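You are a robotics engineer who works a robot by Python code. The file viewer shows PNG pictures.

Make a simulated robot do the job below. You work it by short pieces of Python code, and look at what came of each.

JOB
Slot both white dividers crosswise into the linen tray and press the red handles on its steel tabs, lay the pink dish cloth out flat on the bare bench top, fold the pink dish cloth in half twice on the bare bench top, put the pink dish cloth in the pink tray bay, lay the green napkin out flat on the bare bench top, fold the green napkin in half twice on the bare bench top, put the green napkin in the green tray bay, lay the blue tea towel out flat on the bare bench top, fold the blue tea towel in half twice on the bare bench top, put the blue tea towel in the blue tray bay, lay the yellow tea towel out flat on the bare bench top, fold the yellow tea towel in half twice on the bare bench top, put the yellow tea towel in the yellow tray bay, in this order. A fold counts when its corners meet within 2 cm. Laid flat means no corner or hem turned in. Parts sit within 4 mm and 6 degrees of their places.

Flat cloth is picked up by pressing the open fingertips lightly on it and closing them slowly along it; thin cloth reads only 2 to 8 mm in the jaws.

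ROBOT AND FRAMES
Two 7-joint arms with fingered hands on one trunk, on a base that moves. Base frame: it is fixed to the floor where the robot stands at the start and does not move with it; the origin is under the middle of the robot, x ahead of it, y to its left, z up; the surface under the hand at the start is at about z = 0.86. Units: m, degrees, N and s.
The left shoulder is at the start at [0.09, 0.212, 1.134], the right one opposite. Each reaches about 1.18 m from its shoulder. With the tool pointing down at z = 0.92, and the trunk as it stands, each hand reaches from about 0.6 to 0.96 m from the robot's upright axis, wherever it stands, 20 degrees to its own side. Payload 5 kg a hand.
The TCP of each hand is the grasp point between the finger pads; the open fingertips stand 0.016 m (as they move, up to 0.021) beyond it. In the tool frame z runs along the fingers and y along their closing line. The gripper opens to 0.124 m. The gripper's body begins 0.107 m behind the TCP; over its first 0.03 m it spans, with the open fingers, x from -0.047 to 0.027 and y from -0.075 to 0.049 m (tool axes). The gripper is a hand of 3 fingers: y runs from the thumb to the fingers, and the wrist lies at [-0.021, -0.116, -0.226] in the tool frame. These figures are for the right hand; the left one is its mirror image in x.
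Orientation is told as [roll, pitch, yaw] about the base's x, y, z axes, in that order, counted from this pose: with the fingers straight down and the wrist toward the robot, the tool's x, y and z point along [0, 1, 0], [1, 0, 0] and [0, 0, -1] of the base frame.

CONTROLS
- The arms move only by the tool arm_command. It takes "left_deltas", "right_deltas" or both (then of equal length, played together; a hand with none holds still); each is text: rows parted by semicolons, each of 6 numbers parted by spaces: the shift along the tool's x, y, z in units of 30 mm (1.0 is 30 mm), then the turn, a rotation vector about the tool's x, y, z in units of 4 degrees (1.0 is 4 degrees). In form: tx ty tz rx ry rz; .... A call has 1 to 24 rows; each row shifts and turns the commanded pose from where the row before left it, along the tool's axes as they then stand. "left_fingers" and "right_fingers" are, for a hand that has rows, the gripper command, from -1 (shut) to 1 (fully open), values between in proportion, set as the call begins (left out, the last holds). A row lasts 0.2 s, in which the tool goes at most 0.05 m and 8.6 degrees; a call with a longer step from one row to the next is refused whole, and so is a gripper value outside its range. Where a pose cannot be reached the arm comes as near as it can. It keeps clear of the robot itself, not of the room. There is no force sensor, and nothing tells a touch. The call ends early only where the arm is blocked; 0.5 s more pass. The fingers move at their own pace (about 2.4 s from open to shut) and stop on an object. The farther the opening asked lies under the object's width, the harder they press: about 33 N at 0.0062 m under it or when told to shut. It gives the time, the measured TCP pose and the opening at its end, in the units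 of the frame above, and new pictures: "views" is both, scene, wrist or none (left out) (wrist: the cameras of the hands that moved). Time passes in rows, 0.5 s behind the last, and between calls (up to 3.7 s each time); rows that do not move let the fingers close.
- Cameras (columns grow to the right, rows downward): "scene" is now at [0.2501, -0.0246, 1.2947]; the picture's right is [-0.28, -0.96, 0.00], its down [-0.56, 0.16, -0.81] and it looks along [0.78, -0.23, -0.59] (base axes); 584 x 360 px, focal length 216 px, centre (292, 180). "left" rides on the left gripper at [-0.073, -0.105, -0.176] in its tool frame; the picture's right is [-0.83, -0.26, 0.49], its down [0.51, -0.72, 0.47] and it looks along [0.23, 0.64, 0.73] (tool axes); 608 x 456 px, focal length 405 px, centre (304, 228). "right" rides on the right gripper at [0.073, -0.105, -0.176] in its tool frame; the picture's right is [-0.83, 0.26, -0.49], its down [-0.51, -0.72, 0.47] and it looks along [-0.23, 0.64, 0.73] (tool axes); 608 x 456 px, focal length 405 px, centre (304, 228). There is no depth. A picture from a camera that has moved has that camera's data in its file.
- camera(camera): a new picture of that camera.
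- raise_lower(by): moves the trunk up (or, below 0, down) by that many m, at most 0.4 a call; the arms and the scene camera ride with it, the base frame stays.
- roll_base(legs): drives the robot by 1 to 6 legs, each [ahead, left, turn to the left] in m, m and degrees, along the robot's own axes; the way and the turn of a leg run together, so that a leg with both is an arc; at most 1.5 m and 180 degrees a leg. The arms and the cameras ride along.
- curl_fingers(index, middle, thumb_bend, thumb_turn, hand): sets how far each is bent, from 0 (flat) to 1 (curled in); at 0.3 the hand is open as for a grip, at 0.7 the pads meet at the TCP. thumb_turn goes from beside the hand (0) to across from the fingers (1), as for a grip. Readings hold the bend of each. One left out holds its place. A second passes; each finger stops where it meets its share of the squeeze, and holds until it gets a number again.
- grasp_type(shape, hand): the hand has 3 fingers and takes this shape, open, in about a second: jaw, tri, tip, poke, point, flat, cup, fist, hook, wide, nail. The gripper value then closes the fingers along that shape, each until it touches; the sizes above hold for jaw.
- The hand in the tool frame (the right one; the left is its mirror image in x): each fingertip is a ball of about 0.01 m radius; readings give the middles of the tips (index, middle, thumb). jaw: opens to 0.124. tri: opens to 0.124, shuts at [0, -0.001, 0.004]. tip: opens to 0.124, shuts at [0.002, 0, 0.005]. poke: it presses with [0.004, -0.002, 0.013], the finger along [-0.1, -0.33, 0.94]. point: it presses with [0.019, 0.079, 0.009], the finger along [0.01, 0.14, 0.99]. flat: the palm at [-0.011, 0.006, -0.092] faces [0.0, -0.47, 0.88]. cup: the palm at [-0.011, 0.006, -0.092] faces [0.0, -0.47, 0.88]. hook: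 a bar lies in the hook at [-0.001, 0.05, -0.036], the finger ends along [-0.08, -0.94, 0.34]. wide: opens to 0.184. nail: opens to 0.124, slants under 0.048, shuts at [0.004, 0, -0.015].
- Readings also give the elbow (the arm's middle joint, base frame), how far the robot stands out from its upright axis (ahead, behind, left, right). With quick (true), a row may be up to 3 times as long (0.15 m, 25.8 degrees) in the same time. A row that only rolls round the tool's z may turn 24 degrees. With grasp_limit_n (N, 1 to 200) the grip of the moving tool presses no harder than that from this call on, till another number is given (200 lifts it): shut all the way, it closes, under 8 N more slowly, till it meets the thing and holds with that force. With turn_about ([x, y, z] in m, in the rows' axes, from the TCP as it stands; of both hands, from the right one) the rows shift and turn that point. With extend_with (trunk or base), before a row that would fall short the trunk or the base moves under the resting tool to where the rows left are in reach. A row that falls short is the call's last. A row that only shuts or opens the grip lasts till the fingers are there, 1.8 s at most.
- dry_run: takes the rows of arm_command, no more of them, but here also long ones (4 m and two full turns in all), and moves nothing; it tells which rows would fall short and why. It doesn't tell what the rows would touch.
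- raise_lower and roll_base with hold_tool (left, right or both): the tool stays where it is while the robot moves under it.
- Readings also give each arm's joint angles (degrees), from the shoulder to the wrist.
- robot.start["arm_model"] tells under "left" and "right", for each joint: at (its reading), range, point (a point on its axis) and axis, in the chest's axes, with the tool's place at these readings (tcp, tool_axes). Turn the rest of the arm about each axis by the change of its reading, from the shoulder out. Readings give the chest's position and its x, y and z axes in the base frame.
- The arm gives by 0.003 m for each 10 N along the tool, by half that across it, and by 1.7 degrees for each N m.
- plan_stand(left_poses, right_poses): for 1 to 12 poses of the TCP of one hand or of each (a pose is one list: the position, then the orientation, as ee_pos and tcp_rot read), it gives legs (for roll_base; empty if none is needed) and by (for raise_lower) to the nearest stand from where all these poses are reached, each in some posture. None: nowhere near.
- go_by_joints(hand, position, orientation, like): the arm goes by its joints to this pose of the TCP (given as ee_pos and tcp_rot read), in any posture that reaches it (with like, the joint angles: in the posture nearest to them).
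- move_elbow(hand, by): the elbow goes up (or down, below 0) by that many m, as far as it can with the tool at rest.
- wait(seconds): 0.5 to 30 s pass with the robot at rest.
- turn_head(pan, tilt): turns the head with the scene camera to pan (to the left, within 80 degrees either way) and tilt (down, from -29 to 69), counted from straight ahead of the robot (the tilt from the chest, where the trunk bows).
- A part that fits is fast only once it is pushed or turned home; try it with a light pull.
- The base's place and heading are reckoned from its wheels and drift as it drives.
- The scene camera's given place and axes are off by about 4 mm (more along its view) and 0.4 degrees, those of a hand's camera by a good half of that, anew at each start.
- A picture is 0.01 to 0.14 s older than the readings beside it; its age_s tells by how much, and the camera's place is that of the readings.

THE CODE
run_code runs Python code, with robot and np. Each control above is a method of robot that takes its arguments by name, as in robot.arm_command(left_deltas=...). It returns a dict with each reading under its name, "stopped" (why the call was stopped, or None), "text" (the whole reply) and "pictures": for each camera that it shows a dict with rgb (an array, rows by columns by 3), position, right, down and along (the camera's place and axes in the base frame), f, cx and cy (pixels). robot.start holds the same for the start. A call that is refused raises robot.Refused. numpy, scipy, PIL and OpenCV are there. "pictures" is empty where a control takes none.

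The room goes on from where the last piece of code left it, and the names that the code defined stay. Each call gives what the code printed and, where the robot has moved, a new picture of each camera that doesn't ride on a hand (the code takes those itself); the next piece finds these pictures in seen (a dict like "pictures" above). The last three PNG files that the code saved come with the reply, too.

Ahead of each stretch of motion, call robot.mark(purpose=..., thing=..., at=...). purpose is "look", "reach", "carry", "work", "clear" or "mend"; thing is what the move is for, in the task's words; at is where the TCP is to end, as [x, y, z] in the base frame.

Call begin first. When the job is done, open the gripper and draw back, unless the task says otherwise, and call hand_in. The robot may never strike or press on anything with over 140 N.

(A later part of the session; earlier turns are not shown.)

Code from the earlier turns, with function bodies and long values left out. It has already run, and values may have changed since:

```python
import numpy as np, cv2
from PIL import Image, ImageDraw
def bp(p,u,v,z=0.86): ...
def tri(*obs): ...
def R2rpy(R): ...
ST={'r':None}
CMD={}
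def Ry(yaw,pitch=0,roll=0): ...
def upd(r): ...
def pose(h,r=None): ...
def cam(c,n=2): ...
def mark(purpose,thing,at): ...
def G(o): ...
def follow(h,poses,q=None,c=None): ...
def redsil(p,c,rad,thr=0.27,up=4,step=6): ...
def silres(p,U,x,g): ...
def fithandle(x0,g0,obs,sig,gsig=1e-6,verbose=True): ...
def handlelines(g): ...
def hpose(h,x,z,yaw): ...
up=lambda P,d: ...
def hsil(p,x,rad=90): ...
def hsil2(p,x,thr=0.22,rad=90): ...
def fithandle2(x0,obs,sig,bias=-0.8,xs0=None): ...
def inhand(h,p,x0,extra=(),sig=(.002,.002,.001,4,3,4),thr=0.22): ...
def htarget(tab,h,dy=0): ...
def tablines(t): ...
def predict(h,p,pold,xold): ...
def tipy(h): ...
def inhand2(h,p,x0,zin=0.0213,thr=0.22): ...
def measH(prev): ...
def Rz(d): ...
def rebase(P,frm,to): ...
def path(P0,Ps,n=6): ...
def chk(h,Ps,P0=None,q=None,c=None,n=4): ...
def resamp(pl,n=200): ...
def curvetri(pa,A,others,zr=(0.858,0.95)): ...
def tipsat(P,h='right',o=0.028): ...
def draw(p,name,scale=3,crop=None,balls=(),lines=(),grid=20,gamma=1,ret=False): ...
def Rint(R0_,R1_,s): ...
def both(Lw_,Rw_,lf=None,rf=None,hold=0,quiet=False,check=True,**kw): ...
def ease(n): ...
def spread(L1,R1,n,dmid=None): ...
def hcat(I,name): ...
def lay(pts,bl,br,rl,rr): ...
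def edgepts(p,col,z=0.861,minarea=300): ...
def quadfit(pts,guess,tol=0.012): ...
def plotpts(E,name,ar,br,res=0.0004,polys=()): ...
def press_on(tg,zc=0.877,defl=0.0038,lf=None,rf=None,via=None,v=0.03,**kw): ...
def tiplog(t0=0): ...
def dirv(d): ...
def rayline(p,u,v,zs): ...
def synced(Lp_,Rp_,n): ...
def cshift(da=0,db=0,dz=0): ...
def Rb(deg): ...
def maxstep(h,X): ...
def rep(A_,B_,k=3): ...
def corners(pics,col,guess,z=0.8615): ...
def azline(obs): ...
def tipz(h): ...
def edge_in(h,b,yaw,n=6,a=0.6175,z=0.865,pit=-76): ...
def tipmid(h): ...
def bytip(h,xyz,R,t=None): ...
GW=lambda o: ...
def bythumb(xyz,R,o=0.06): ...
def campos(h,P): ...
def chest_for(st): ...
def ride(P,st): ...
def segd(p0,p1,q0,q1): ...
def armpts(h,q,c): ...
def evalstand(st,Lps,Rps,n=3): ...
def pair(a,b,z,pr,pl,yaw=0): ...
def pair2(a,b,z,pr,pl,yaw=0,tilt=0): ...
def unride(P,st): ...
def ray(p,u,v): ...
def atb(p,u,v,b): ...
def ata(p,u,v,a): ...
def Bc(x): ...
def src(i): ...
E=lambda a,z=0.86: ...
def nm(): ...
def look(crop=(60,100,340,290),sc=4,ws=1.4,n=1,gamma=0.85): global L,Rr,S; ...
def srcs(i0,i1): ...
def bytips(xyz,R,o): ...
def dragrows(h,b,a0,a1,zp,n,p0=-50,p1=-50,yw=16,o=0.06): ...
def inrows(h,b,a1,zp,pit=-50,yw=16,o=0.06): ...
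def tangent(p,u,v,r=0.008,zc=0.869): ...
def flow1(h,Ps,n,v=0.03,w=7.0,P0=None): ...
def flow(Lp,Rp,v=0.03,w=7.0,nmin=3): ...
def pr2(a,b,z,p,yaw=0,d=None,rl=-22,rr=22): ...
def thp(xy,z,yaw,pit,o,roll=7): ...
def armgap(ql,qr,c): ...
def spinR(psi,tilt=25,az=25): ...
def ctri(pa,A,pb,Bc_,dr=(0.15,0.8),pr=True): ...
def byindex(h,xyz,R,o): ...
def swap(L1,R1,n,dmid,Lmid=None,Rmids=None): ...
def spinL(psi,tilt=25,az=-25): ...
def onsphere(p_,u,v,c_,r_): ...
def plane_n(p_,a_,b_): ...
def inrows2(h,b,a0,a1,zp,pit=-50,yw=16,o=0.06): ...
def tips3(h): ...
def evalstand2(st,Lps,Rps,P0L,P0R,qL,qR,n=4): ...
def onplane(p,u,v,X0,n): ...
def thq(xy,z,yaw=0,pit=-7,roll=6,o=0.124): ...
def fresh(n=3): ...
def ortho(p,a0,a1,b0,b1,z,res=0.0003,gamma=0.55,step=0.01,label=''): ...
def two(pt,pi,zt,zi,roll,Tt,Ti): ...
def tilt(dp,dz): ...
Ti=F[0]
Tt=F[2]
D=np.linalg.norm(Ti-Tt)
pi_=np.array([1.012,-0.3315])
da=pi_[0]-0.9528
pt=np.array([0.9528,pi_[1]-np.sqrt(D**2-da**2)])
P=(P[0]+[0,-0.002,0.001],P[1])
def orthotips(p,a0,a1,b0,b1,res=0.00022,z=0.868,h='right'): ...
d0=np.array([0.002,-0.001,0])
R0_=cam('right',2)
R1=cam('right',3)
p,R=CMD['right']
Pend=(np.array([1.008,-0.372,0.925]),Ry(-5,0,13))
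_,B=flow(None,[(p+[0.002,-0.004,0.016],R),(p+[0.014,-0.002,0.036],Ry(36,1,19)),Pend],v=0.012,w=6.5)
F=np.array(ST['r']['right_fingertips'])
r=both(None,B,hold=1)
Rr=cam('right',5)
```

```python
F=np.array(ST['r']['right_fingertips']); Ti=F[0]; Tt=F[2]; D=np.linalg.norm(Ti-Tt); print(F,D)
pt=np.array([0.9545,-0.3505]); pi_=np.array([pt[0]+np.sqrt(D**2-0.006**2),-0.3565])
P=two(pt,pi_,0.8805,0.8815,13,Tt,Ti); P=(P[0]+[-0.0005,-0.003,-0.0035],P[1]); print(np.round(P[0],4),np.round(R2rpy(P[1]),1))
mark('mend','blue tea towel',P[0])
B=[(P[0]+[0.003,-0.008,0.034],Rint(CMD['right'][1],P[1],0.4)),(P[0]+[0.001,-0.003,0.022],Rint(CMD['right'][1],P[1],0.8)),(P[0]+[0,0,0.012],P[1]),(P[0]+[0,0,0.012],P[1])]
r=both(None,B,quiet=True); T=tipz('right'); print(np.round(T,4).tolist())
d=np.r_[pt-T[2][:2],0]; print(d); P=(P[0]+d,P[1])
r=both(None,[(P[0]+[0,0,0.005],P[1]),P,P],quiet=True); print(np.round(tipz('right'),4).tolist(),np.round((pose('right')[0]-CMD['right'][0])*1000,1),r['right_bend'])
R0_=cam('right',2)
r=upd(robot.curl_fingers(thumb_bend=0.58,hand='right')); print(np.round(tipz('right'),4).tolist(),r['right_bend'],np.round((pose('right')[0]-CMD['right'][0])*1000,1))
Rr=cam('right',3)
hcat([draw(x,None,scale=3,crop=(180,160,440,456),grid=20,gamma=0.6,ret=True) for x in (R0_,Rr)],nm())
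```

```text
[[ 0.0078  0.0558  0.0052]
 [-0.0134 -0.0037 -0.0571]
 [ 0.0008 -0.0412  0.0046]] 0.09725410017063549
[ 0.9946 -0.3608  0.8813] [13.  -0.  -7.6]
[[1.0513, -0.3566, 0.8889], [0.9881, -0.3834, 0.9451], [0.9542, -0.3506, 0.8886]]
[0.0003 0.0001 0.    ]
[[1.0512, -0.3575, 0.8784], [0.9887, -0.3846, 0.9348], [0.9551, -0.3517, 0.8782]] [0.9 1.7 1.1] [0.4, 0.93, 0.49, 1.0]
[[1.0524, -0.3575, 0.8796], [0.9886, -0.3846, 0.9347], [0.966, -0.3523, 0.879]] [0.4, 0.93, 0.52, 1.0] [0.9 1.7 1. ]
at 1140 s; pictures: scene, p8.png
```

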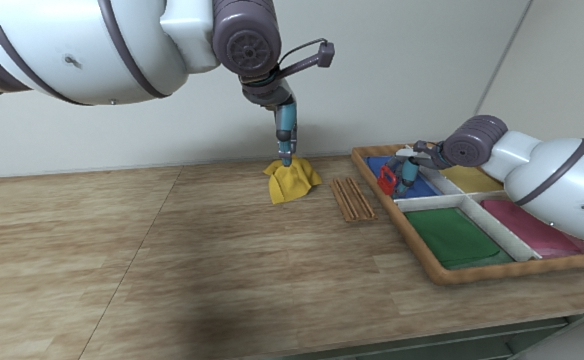

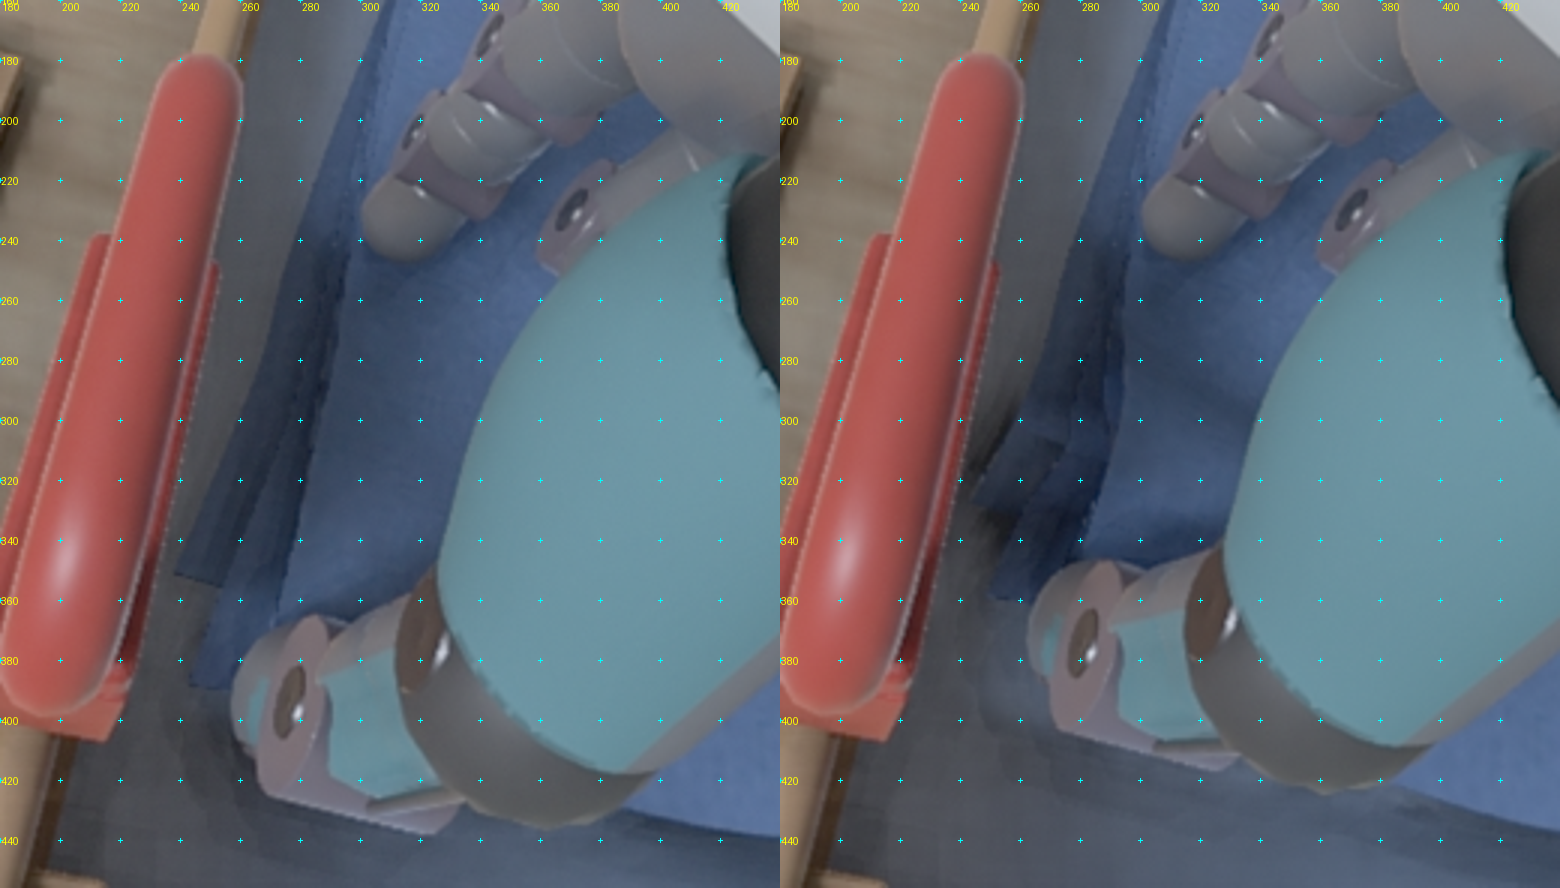

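```python
p,R=CMD['right']; F=np.array(ST['r']['right_fingertips']); Ti=F[0]; Tt=F[2]; print(F,np.linalg.norm(Ti-Tt))
r=both(None,[(p+[0,0,0.006],R),(p+[0.004,-0.002,0.018],R),(p+[0.02,-0.004,0.03],R),(p+[0.045,-0.004,0.036],R),(p+[0.062,-0.003,0.037],R)],hold=1,quiet=True)
print(np.round(tipz('right'),4).tolist())
Rr=cam('right',6); L=cam('left',4)
hcat([orthotips(Rr,1.0,1.21,-0.41,-0.305,res=0.00024,z=0.870),draw(L,None,scale=6,crop=(470,0,608,140),grid=10,gamma=0.6,ret=True)],nm())
```

```text
[[ 0.0081  0.056   0.0047]
 [-0.0134 -0.0037 -0.0571]
 [ 0.0019 -0.0304  0.0038]] 0.08662684341472913
[[1.114, -0.3609, 0.9129], [1.0505, -0.3879, 0.9684], [1.0267, -0.3574, 0.9115]]
at 1142 s; pictures: scene, p9.png
```

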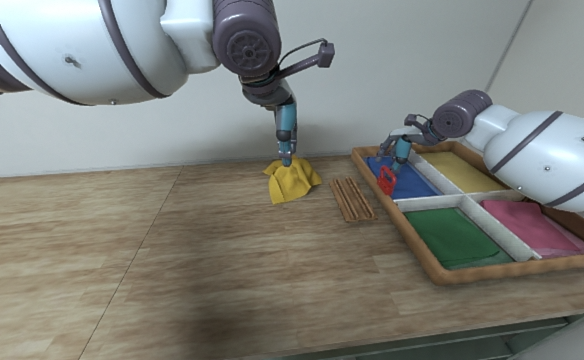

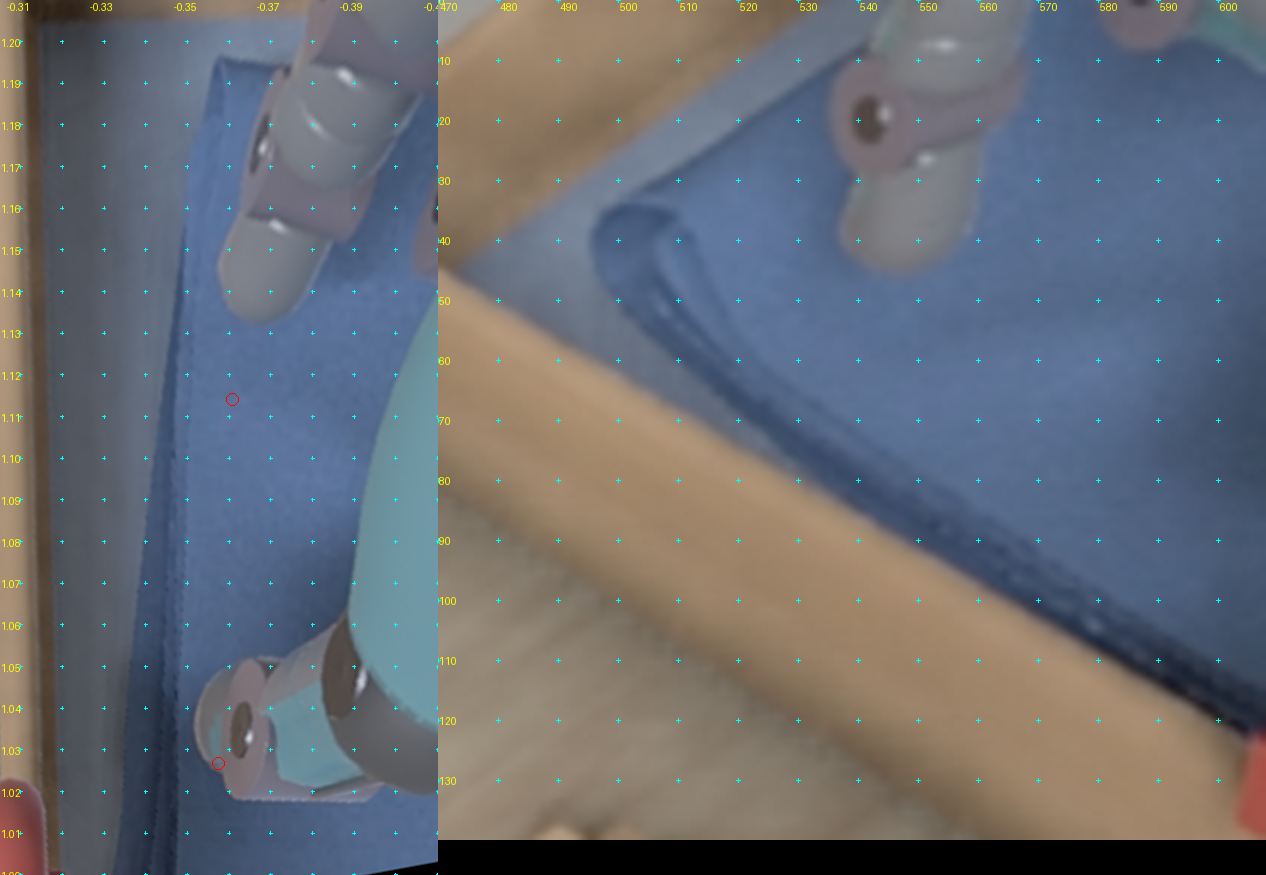

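```python
import linecache
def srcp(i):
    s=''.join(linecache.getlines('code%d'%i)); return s
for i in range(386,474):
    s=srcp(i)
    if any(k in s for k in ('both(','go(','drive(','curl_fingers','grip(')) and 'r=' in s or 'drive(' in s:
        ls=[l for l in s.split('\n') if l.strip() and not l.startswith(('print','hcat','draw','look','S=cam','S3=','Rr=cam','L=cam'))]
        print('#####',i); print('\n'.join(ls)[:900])
```

```text
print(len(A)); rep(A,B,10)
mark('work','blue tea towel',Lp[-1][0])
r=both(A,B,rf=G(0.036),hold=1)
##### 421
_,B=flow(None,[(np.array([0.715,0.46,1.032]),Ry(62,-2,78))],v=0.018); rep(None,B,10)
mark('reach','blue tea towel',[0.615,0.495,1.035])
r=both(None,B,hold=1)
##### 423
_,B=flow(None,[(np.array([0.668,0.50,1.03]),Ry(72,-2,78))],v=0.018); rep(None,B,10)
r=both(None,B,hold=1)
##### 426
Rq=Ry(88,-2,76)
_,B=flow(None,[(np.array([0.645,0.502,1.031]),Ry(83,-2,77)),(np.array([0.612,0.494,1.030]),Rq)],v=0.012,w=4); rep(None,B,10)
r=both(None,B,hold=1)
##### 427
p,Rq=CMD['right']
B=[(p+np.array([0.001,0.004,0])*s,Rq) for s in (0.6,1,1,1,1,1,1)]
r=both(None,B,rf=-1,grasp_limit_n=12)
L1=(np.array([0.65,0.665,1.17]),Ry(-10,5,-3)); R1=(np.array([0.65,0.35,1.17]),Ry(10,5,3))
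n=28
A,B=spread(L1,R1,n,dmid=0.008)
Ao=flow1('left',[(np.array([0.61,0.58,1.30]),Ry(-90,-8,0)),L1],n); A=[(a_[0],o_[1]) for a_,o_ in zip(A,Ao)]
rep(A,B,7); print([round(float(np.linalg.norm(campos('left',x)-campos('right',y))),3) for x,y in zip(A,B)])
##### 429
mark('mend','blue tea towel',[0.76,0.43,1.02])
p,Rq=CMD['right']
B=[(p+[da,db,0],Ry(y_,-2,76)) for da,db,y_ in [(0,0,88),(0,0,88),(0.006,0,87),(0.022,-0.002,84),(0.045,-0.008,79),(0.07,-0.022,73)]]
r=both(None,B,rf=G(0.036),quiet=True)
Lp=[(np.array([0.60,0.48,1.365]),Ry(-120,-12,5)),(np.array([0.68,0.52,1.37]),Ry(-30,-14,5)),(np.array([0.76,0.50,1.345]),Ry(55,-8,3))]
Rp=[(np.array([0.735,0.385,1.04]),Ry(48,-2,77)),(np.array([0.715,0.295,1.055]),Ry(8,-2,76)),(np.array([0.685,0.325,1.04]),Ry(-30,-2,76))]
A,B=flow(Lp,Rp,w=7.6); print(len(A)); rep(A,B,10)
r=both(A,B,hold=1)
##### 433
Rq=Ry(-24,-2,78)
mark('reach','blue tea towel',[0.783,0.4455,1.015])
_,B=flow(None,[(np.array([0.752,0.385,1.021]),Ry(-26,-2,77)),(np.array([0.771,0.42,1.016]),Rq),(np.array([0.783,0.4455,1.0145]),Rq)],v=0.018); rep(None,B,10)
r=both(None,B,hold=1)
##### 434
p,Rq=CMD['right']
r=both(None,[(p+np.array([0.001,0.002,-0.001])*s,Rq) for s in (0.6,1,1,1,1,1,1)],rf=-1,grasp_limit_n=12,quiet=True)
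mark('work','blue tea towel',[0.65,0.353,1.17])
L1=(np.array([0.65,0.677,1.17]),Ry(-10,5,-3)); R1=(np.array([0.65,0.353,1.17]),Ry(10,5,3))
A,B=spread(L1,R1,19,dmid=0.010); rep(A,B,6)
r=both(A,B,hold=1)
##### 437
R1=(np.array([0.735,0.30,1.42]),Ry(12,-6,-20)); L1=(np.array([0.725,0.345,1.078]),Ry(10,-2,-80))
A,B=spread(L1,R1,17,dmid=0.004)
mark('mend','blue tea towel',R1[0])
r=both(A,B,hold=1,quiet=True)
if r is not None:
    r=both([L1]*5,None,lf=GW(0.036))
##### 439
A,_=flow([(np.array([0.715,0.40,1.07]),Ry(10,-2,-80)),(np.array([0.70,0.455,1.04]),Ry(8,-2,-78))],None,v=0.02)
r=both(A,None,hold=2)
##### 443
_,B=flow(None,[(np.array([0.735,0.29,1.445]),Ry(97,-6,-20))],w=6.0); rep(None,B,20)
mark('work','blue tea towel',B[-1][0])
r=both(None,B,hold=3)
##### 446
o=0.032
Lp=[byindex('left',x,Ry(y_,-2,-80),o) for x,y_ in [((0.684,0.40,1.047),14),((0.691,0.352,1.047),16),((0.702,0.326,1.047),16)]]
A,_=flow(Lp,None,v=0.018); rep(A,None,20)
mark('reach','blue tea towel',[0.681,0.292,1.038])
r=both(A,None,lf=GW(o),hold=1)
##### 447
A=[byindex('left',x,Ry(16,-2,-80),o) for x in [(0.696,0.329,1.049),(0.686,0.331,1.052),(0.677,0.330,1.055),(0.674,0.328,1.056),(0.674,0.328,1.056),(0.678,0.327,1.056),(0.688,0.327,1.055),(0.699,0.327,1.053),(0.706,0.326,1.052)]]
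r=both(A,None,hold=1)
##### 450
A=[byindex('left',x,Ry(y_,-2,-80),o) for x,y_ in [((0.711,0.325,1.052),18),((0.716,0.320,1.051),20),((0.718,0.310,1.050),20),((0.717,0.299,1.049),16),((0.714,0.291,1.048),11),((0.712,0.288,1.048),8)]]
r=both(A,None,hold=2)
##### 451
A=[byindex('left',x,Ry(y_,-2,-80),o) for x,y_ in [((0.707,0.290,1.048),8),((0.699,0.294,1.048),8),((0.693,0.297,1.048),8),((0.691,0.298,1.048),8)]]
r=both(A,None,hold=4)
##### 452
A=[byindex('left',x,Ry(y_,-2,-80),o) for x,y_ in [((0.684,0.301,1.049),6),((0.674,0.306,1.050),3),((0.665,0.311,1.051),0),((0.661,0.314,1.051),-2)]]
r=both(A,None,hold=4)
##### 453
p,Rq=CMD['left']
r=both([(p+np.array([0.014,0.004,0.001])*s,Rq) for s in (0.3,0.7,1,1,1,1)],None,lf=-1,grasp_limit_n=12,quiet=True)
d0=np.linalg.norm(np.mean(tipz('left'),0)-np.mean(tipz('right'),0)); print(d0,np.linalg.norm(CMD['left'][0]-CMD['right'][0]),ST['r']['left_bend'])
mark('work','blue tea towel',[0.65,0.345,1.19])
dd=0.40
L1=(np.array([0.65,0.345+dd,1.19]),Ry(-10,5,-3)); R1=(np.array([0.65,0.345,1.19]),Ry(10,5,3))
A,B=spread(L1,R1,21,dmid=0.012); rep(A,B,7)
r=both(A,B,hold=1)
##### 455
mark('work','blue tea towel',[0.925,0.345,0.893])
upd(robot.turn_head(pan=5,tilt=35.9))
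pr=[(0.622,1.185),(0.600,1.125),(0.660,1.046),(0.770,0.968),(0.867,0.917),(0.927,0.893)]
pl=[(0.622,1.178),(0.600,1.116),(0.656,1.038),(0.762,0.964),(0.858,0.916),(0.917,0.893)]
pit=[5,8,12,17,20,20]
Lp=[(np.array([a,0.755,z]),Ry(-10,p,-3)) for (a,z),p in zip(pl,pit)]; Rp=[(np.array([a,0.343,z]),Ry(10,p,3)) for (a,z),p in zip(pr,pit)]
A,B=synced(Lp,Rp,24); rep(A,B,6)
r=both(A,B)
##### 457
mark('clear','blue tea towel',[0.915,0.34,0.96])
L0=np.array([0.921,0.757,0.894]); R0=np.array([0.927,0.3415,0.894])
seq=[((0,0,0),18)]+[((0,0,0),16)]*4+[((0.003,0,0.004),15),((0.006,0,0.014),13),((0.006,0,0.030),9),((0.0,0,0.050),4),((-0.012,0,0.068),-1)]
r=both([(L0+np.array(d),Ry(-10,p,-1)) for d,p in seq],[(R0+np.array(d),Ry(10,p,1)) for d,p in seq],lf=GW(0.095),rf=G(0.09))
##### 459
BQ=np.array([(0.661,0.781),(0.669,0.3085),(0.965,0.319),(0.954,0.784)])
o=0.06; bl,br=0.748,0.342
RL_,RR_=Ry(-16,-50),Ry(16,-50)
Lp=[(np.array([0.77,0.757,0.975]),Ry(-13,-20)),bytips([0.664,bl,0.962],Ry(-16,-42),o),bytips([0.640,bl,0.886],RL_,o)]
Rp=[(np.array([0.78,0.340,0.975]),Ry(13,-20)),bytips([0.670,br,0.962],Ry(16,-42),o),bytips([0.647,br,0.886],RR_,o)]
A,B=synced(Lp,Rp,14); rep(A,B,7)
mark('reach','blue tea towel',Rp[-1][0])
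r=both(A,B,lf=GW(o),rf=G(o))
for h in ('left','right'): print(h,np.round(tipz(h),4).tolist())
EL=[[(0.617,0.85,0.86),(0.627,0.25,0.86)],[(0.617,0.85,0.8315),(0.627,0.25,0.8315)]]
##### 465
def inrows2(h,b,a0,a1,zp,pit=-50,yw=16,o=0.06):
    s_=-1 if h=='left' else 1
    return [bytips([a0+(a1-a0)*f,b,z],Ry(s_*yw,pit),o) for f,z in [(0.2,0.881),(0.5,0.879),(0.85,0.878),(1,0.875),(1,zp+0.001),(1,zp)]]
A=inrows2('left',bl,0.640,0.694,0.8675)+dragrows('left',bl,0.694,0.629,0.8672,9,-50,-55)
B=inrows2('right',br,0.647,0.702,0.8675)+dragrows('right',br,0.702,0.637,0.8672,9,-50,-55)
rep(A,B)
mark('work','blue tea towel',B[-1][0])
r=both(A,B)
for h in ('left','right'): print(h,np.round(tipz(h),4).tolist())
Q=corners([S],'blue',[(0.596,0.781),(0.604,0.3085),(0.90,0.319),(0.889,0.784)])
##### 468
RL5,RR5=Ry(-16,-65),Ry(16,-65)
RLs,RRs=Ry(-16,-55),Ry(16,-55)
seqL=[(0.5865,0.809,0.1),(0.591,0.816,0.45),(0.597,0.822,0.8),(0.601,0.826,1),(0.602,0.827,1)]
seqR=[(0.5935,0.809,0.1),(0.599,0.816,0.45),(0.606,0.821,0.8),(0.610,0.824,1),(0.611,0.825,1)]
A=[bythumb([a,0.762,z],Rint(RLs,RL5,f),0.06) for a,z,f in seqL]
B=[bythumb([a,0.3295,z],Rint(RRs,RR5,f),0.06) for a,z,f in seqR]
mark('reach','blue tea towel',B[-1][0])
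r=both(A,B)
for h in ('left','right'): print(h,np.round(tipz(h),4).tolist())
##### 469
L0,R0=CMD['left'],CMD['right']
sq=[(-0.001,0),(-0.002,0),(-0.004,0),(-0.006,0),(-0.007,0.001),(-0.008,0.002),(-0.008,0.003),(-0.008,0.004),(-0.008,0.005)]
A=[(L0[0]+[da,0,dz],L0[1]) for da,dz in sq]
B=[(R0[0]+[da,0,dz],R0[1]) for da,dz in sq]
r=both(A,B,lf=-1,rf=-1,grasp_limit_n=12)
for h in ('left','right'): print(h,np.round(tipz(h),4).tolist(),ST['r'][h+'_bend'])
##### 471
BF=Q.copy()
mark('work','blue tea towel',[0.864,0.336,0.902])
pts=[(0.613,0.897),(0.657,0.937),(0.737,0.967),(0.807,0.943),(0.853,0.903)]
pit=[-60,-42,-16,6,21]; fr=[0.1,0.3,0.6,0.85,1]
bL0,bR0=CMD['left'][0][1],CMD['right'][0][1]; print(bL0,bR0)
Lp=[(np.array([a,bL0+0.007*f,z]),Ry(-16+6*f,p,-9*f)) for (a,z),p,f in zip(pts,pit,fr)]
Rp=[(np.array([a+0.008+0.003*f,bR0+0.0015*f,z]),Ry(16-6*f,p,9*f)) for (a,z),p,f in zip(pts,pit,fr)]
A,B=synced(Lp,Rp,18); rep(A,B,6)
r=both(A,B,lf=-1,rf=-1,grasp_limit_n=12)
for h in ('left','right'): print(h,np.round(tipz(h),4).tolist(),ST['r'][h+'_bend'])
at 1142 s; pictures: none, as the robot has not moved
```

```python
mark('mend','blue tea towel',[1.155,-0.465,0.885])
r=upd(robot.grasp_type(shape='jaw',hand='right')); print(r['right_opening'],r['right_bend'])
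_,B=flow(None,[(np.array([1.10,-0.41,0.935]),Ry(-4,-3,9)),(np.array([1.146,-0.462,0.925]),Ry(-2,-6,2))],v=0.016,nmin=9); rep(None,B,20)
print([np.round(tipsat(P,'right',max(0.044,0.12-0.0104*i))[0],3).tolist() for i,P in enumerate(B)])
r=both(None,B,rf=G(0.044),grasp_limit_n=12)
print(np.round(tipz('right'),4).tolist())
Rr=cam('right',4); L=cam('left',4); S=cam('scene',3)
hcat([draw(Rr,None,scale=1.8,grid=40,gamma=0.6,balls=tips3('right'),ret=True),draw(L,None,scale=4,crop=(450,0,608,160),grid=10,gamma=0.6,ret=True)],nm())
```

```text
0.1145 [0.31, 0.36, 0.33, 0.98]
right step (np.float64(0.015), np.float64(1.7)) [[104, 52, -62, 96, 65, -67, 42], [108, 47, -64, 79, 63, -61, 22]] e 0.0002
[[1.133, -0.369, 0.918], [1.134, -0.375, 0.922], [1.138, -0.383, 0.927], [1.142, -0.392, 0.931], [1.146, -0.401, 0.933], [1.151, -0.412, 0.934], [1.156, -0.422, 0.933], [1.16, -0.432, 0.93], [1.167, -0.441, 0.928], [1.174, -0.449, 0.925], [1.179, -0.455, 0.924]]
t 1146.0 stopped: None base [ 0.251   0.0215 -9.6   ] chest z 1.1424
  left [ 0.9288 -0.0398  1.0599] [-5.   4.1 -7.8] open 0.0411 elb [0.78 0.46 1.26] q [143  43 -92 120  77 -83  82] err [-1.2  0.2 -0.1]
  right [ 1.1459 -0.4608  0.9248] [ 2.3 -6.1 -2.1] open 0.0442 elb [ 0.58 -0.58  1.05] q [108  47 -63  79  63 -61  22] err [-0.1  1.2 -0.2]
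[[1.1772, -0.4538, 0.9238], [1.1773, -0.4777, 0.9226], [1.1141, -0.4594, 0.9189]]
at 1146 s; pictures: scene, p10.png
```

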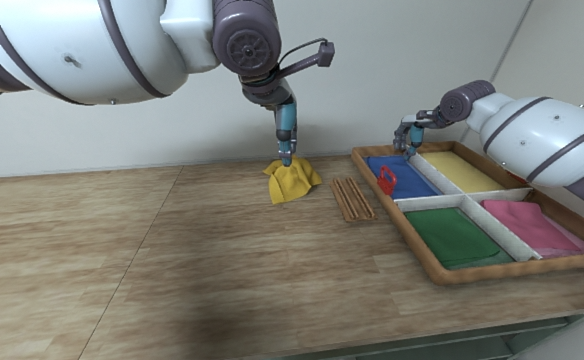

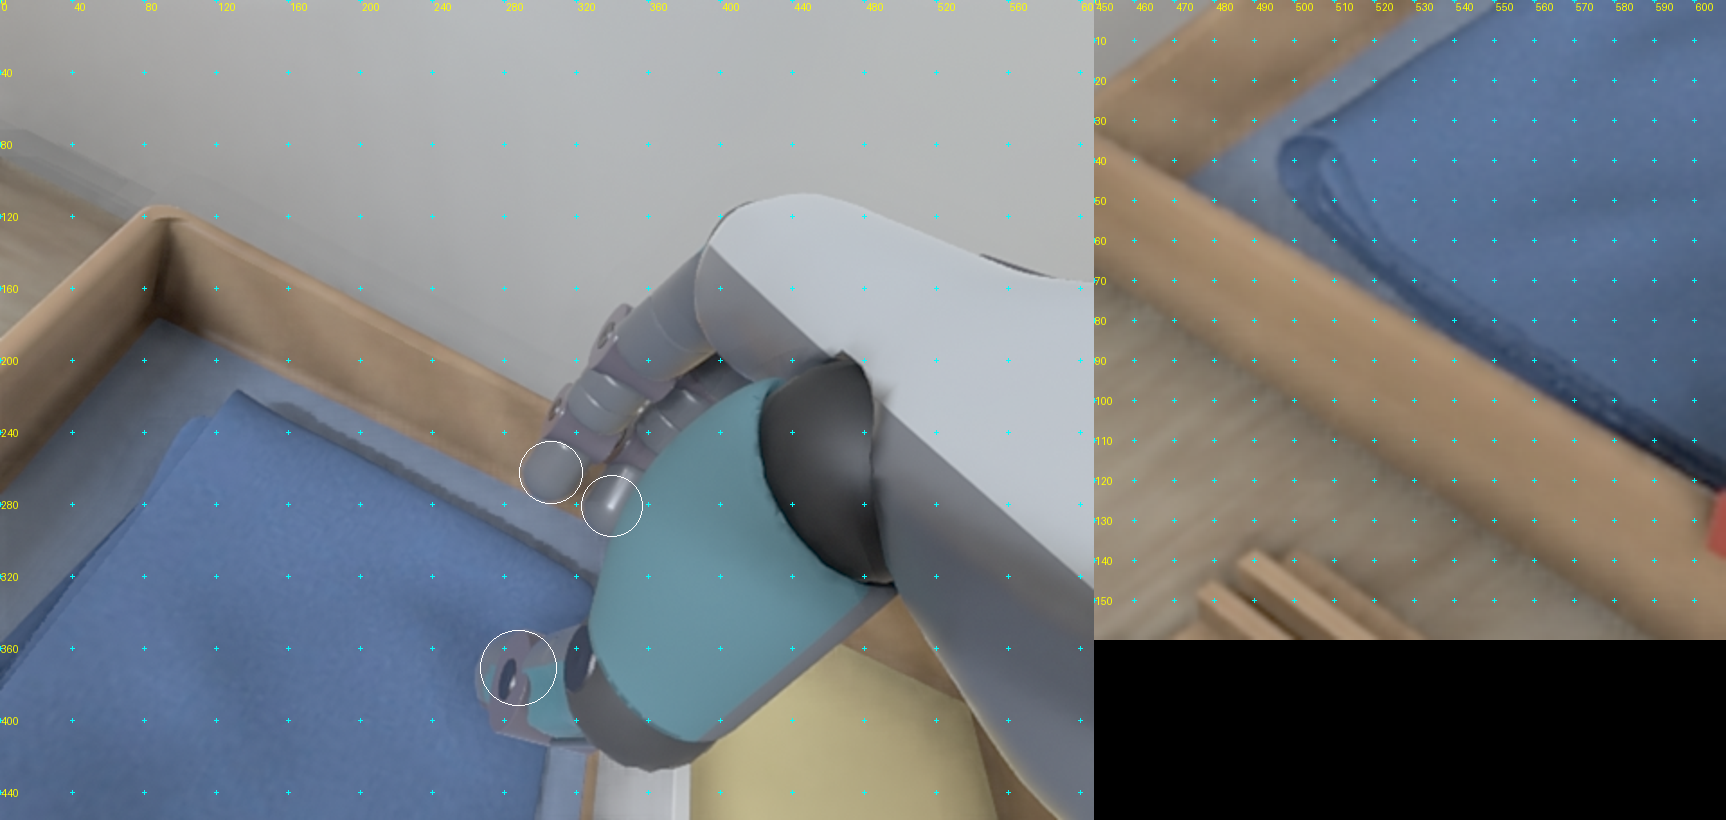

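```python
for z in (0.880,0.885,0.89): print(z,[np.round(bp(Rr,u,v,z),4)[:2].tolist() for u,v in [(132,217),(230,269),(330,322)]])
print('wall',[np.round(bp(Rr,u,v,0.866),4)[:2].tolist() for u,v in [(90,176),(280,270)]],'top',[np.round(bp(Rr,u,v,0.91),4)[:2].tolist() for u,v in [(98,122),(300,228)]])
print('right side',np.round(bp(Rr,299,440,0.875),4),'divider',np.round(bp(Rr,333,440,0.866),4))
ctri(Rr,[(180,243),(230,269),(280,296),(325,320)],L,[(497,36),(510,28),(530,14),(549,1),(575,-17),(600,-35)])
```

```text
0.88 [[1.1849, -0.3539], [1.1821, -0.4208], [1.1789, -0.4971]]
0.885 [[1.1811, -0.3547], [1.1784, -0.4201], [1.1753, -0.4945]]
0.89 [[1.1773, -0.3556], [1.1746, -0.4194], [1.1716, -0.492]]
wall [[1.2105, -0.3152], [1.2116, -0.4572]] top [[1.2129, -0.3128], [1.2147, -0.4492]]
right side [ 1.1026 -0.4921  0.875 ] divider [ 1.113  -0.5183  0.866 ]
(180, 243) [ 1.177 -0.386  0.889] 0.2
(230, 269) [ 1.173 -0.419  0.893] 0.0
(280, 296) [ 1.164 -0.451  0.901] 0.1
(325, 320) [ 1.181 -0.495  0.877] 4.9
at 1146 s; pictures: none, as the robot has not moved
```

```python
Rq=Ry(-2,0,1)
B=[(np.array([1.148,-0.464,0.912]),Ry(-2,-3,1.5)),(np.array([1.149,-0.466,0.900]),Ry(-2,-1,1)),(np.array([1.149,-0.466,0.891]),Rq),(np.array([1.149,-0.466,0.885]),Rq)]
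r=both(None,B,rf=G(0.055),hold=1,quiet=True); print(np.round(tipz('right'),4).tolist(),np.round((pose('right')[0]-CMD['right'][0])*1000,1))
p,_=CMD['right']
B=[(p+[da,0,dz],Rq) for da,dz in [(0.001,0),(0.002,0),(0.003,0),(0.003,0),(0.003,0.001),(0.003,0.001),(0.003,0.002),(0.003,0.002)]]
r=both(None,B,rf=-1,grasp_limit_n=14); print(np.round(tipz('right'),4).tolist(),r['right_bend'])
Rr=cam('right',3); L=cam('left',3)
hcat([draw(Rr,None,scale=1.8,grid=40,gamma=0.6,ret=True),draw(L,None,scale=4,crop=(450,0,608,160),grid=10,gamma=0.6,ret=True)],nm())
```

```text
[[1.1858, -0.458, 0.8794], [1.1841, -0.4813, 0.8811], [1.11, -0.4649, 0.8808]] [-0.5  0.9 -1. ]
t 1149.3 stopped: None base [ 0.251   0.0215 -9.6   ] chest z 1.1435
  left [ 0.9273 -0.0381  1.0605] [-5.   4.1 -7.8] open 0.0411 elb [0.78 0.46 1.26] q [143  43 -92 120  77 -83  82] err [-2.7  1.9  0.5]
  right [ 1.1541 -0.465   0.8864] [ 1.   0.1 -2.1] open 0.0012 elb [ 0.61 -0.56  1.05] q [109  44 -66  72  65 -64  19] err [ 2.1  1.  -0.6]
[[1.1664, -0.4576, 0.8804], [1.1645, -0.4815, 0.8801], [1.1358, -0.4648, 0.882]] [0.66, 0.68, 0.68, 1.0]
at 1150 s; pictures: scene, p11.png
```

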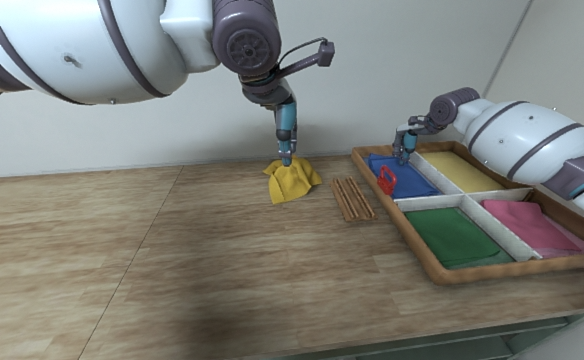

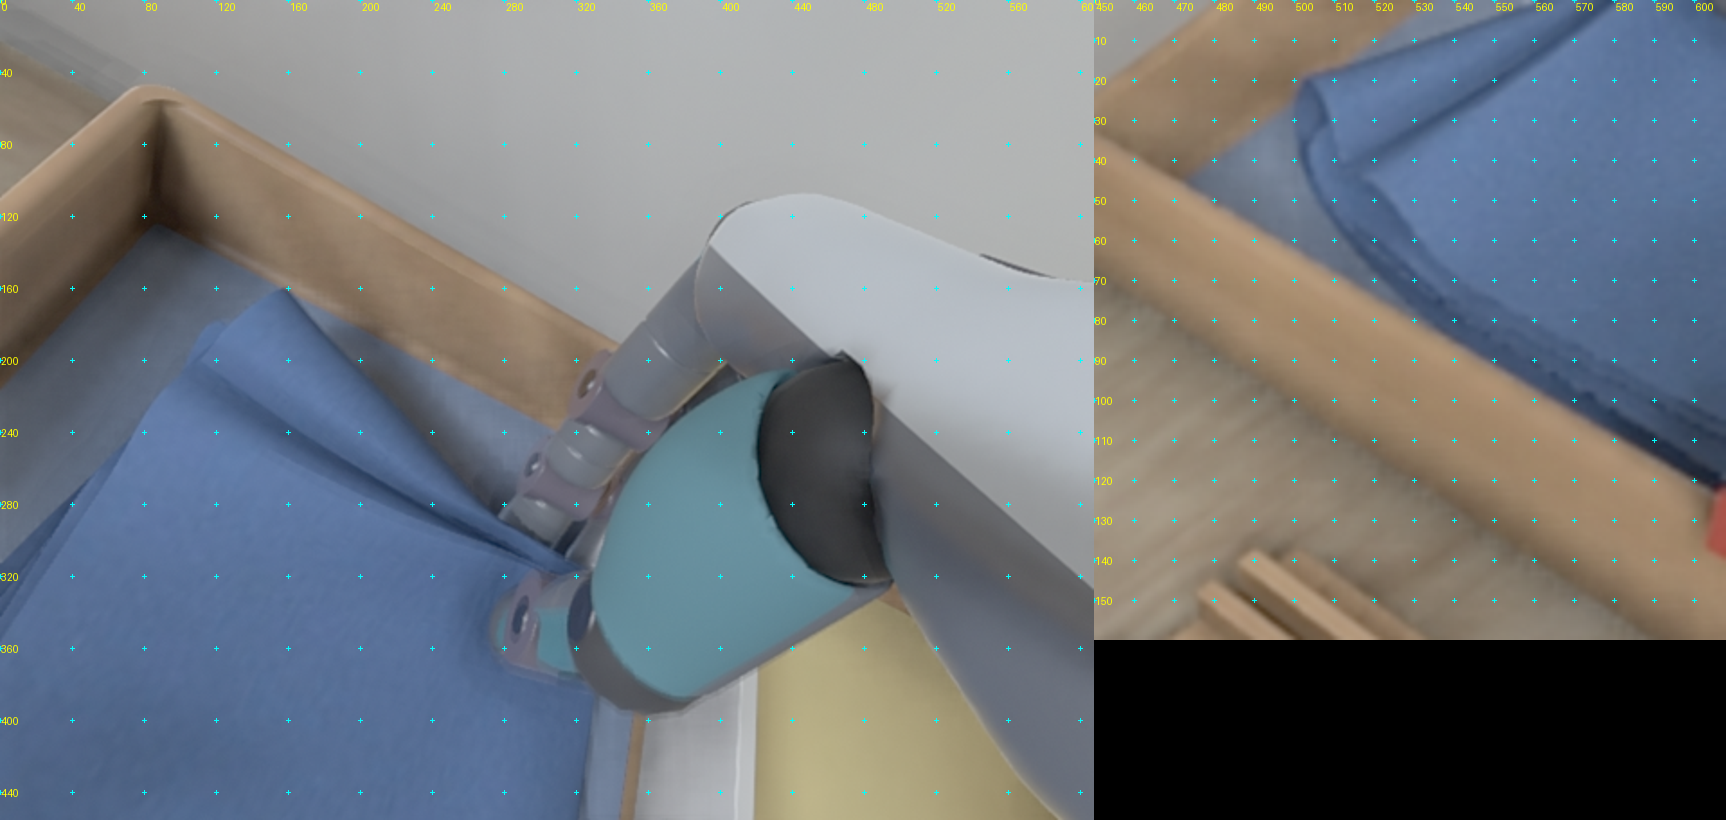

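```python
Rp=[(np.array([1.142,-0.464,0.93]),Ry(-1,-3,1)),(np.array([1.09,-0.455,1.035]),Ry(0,-10,2)),(np.array([1.02,-0.44,1.145]),Ry(2,-16,3)),(np.array([0.955,-0.41,1.235]),Ry(4,-18,4)),(np.array([0.915,-0.35,1.30]),Ry(6,-16,4))]
_,B=flow(None,Rp,v=0.028); print(len(B)); rep(None,B,5)
o_=follow('right',B); print(min(x[2][1] for x in o_))
print([round(float(np.linalg.norm(campos('left',CMD['left'])-campos('right',y))),3) for y in B][-4:])
mark('mend','blue tea towel',B[-1][0])
r=both(None,B,hold=2)
look(crop=(330,0,560,230),sc=4,n=2)
```

```text
22
right step (np.float64(0.029), np.float64(1.6)) [[109, 45, -65, 74, 65, -64, 19], [112, 51, -62, 85, 66, -65, 23], [115, 59, -57, 98, 69, -68, 26], [122, 63, -52, 106, 76, -75, 29], [129, 59, -51, 108, 80, -84, 33], [130, 58, -51, 108, 80, -85, 34]] e 0.0002
-0.648685472720319
[0.304, 0.304, 0.304, 0.305]
t 1154.9 stopped: None base [ 0.251   0.0215 -9.6   ] chest z 1.147
  left [ 0.9274 -0.0384  1.0603] [-5.   4.1 -7.8] open 0.0411 elb [0.77 0.45 1.26] q [143  43 -92 120  76 -82  82] err [-2.6  1.6  0.3]
  right [ 0.9171 -0.3498  1.2988] [  4.2 -15.8   5.7] open 0.0014 elb [ 0.51 -0.63  1.18] q [129  57 -50 108  80 -86  34] err [ 2.1  0.2 -1.2]
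at 1156 s; pictures: scene, p12.png, p13.png
```

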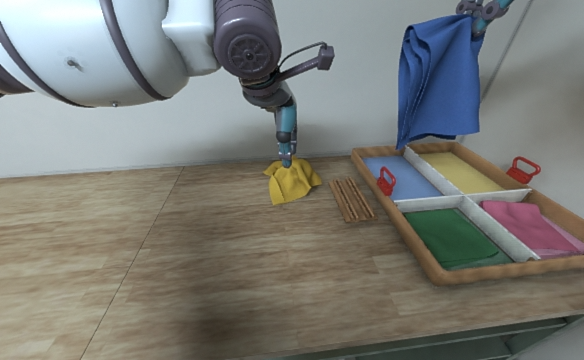

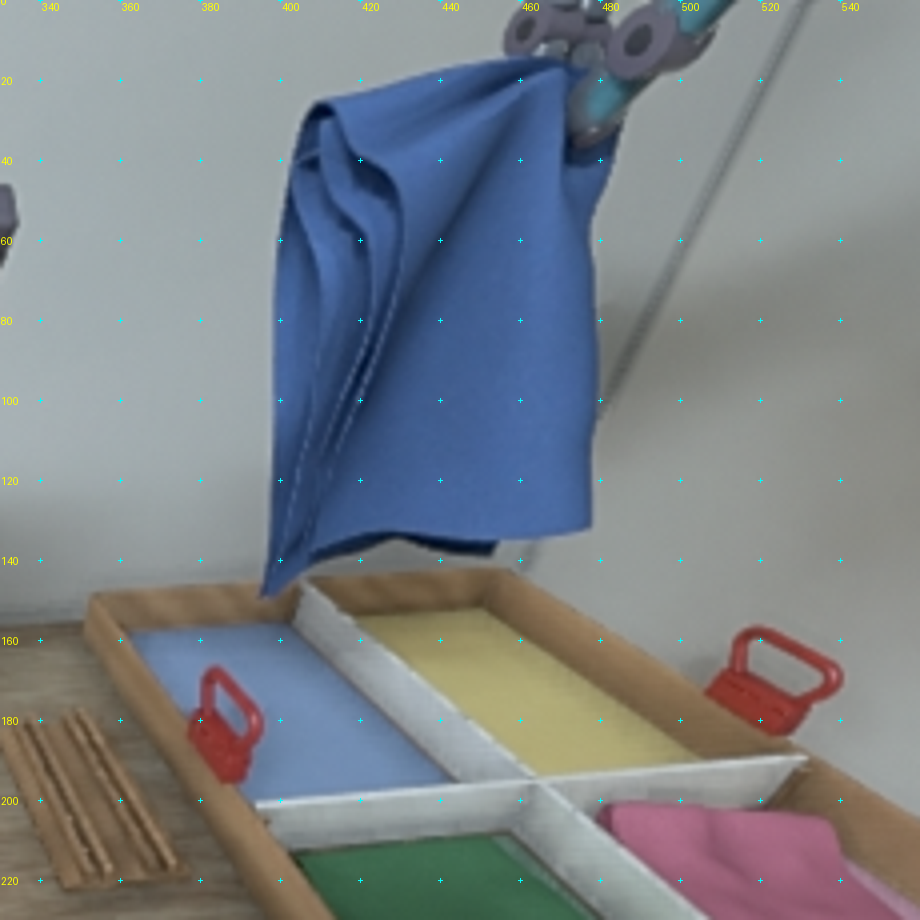

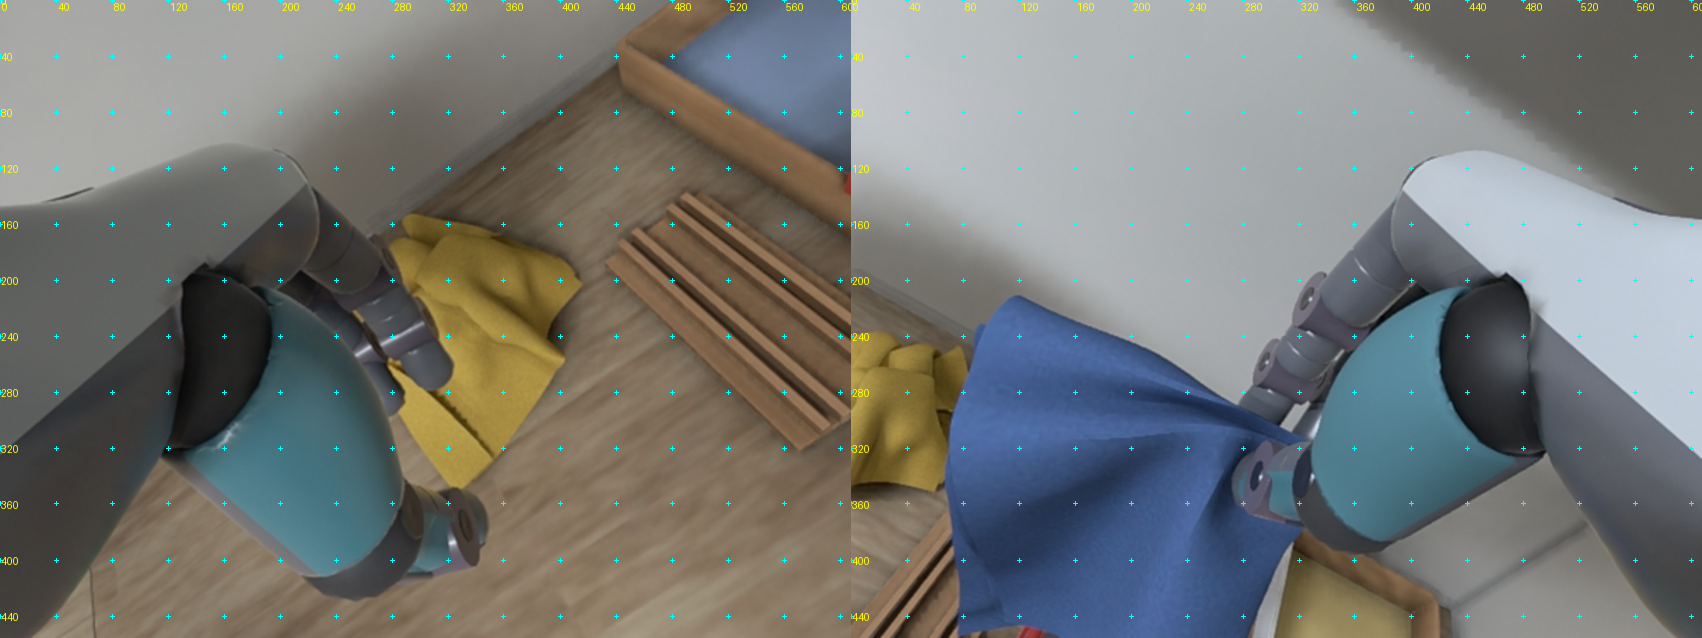

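```python
S3=cam('scene',8)
hcat([draw(S3,None,scale=7,crop=(385,10,495,155),grid=10,gamma=0.65,ret=True),draw(S3,None,scale=20,crop=(388,105,428,155),grid=5,gamma=0.65,ret=True)],nm())
```

```text
at 1156 s; pictures: p14.png
```

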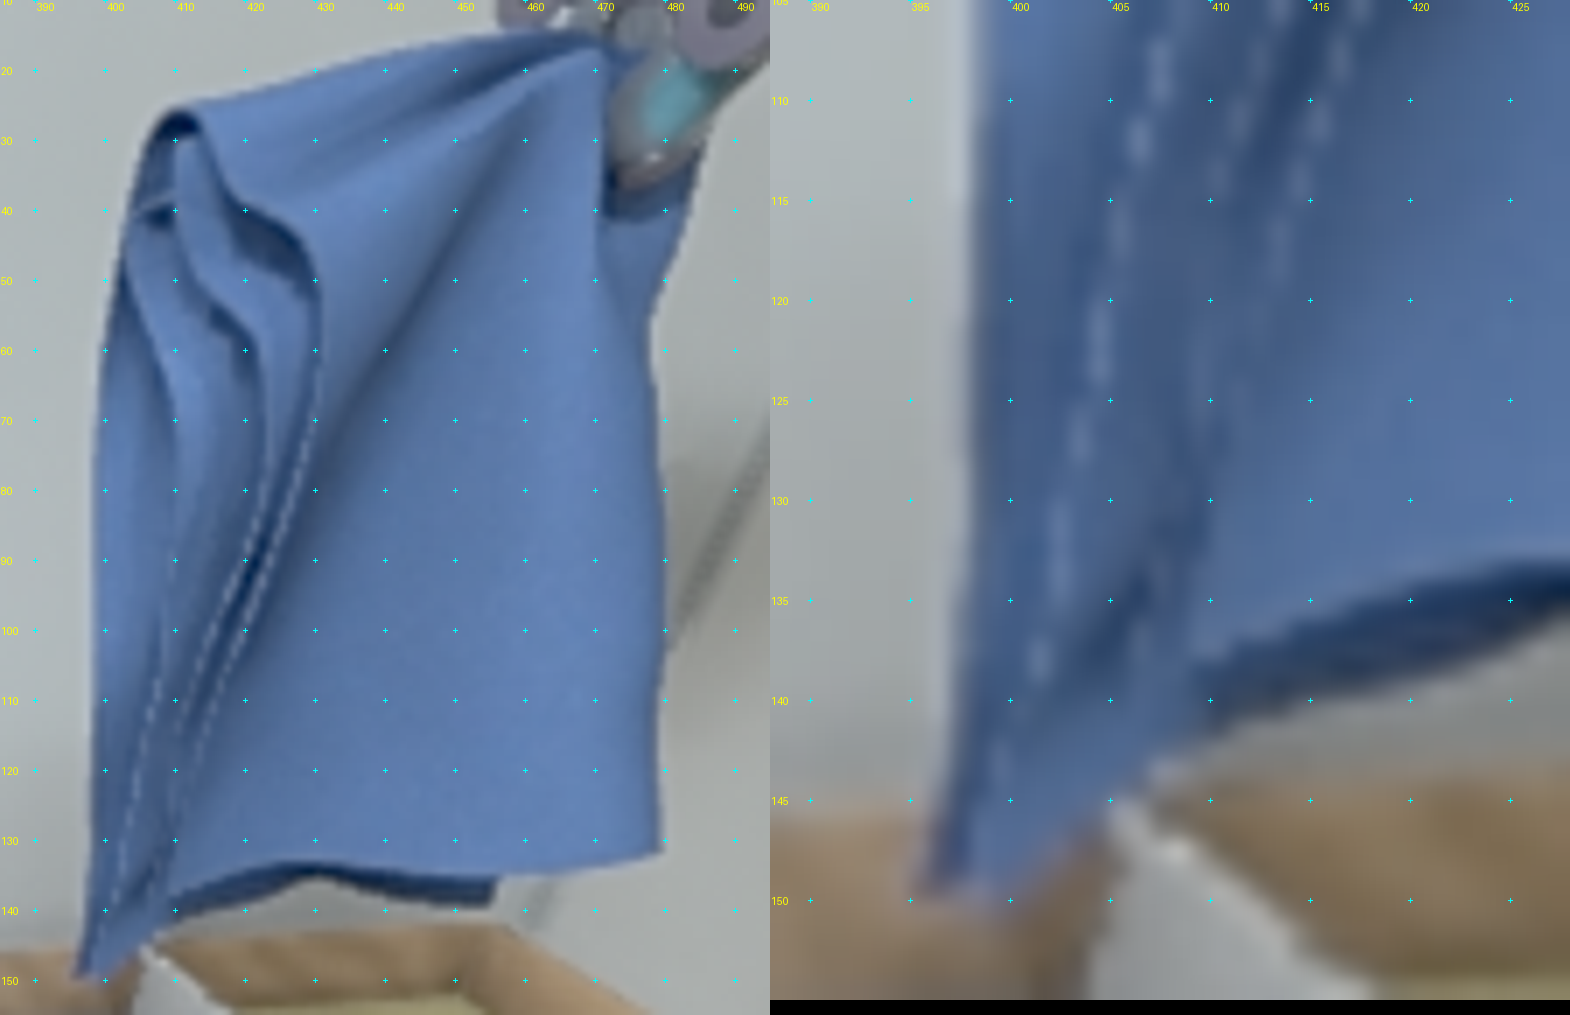

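```python
print('loop left end',tri((S3,411,25.5),(Rr,118,211)))
R1=(np.array([0.905,-0.335,1.275]),Ry(0,-14,24))
Lp=[(np.array([0.915,-0.04,1.16]),Ry(-6,-4,-12)),(np.array([0.895,-0.085,1.265]),Ry(-2,-14,-22))]
A,B=flow(Lp,[R1],v=0.024); rep(A,B,20)
print([round(float(np.linalg.norm(campos('left',x)-campos('right',y))),3) for x,y in zip(A,B)])
mark('mend','blue tea towel',[0.905,-0.22,1.275])
r=both(A,B,lf=GW(0.06),hold=2)
look(crop=(300,0,530,190),sc=5,n=3)
```

```text
loop left end (array([ 0.9141, -0.2414,  1.2945]), [array([-0.4, -0.5]), array([0.4, 2. ])])
left step (np.float64(0.022), np.float64(2.8)) [[143, 44, -91, 120, 76, -82, 82], [153, 43, -81, 123, 73, -82, 96]] e 0.0002
right step (np.float64(0.003), np.float64(2.0)) [[128, 58, -49, 108, 80, -85, 34], [121, 62, -45, 110, 89, -76, 44]] e 0.0001
[0.301, 0.296, 0.292, 0.287, 0.283, 0.279, 0.275, 0.271, 0.267, 0.263, 0.26, 0.259]
t 1159.2 stopped: None base [ 0.251   0.0215 -9.6   ] chest z 1.1456
  left [ 0.8927 -0.0856  1.2653] [-22.  -14.2  -2.1] open 0.0569 elb [0.76 0.45 1.31] q [150  42 -77 123  72 -84  96] err [-2.3 -0.6  0.3]
  right [ 0.9064 -0.3347  1.2742] [ 24.1 -14.    0.2] open 0.0014 elb [ 0.48 -0.65  1.15] q [122  62 -46 110  89 -75  44] err [ 1.4  0.3 -0.8]
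at 1161 s; pictures: scene, p15.png, p16.png
```

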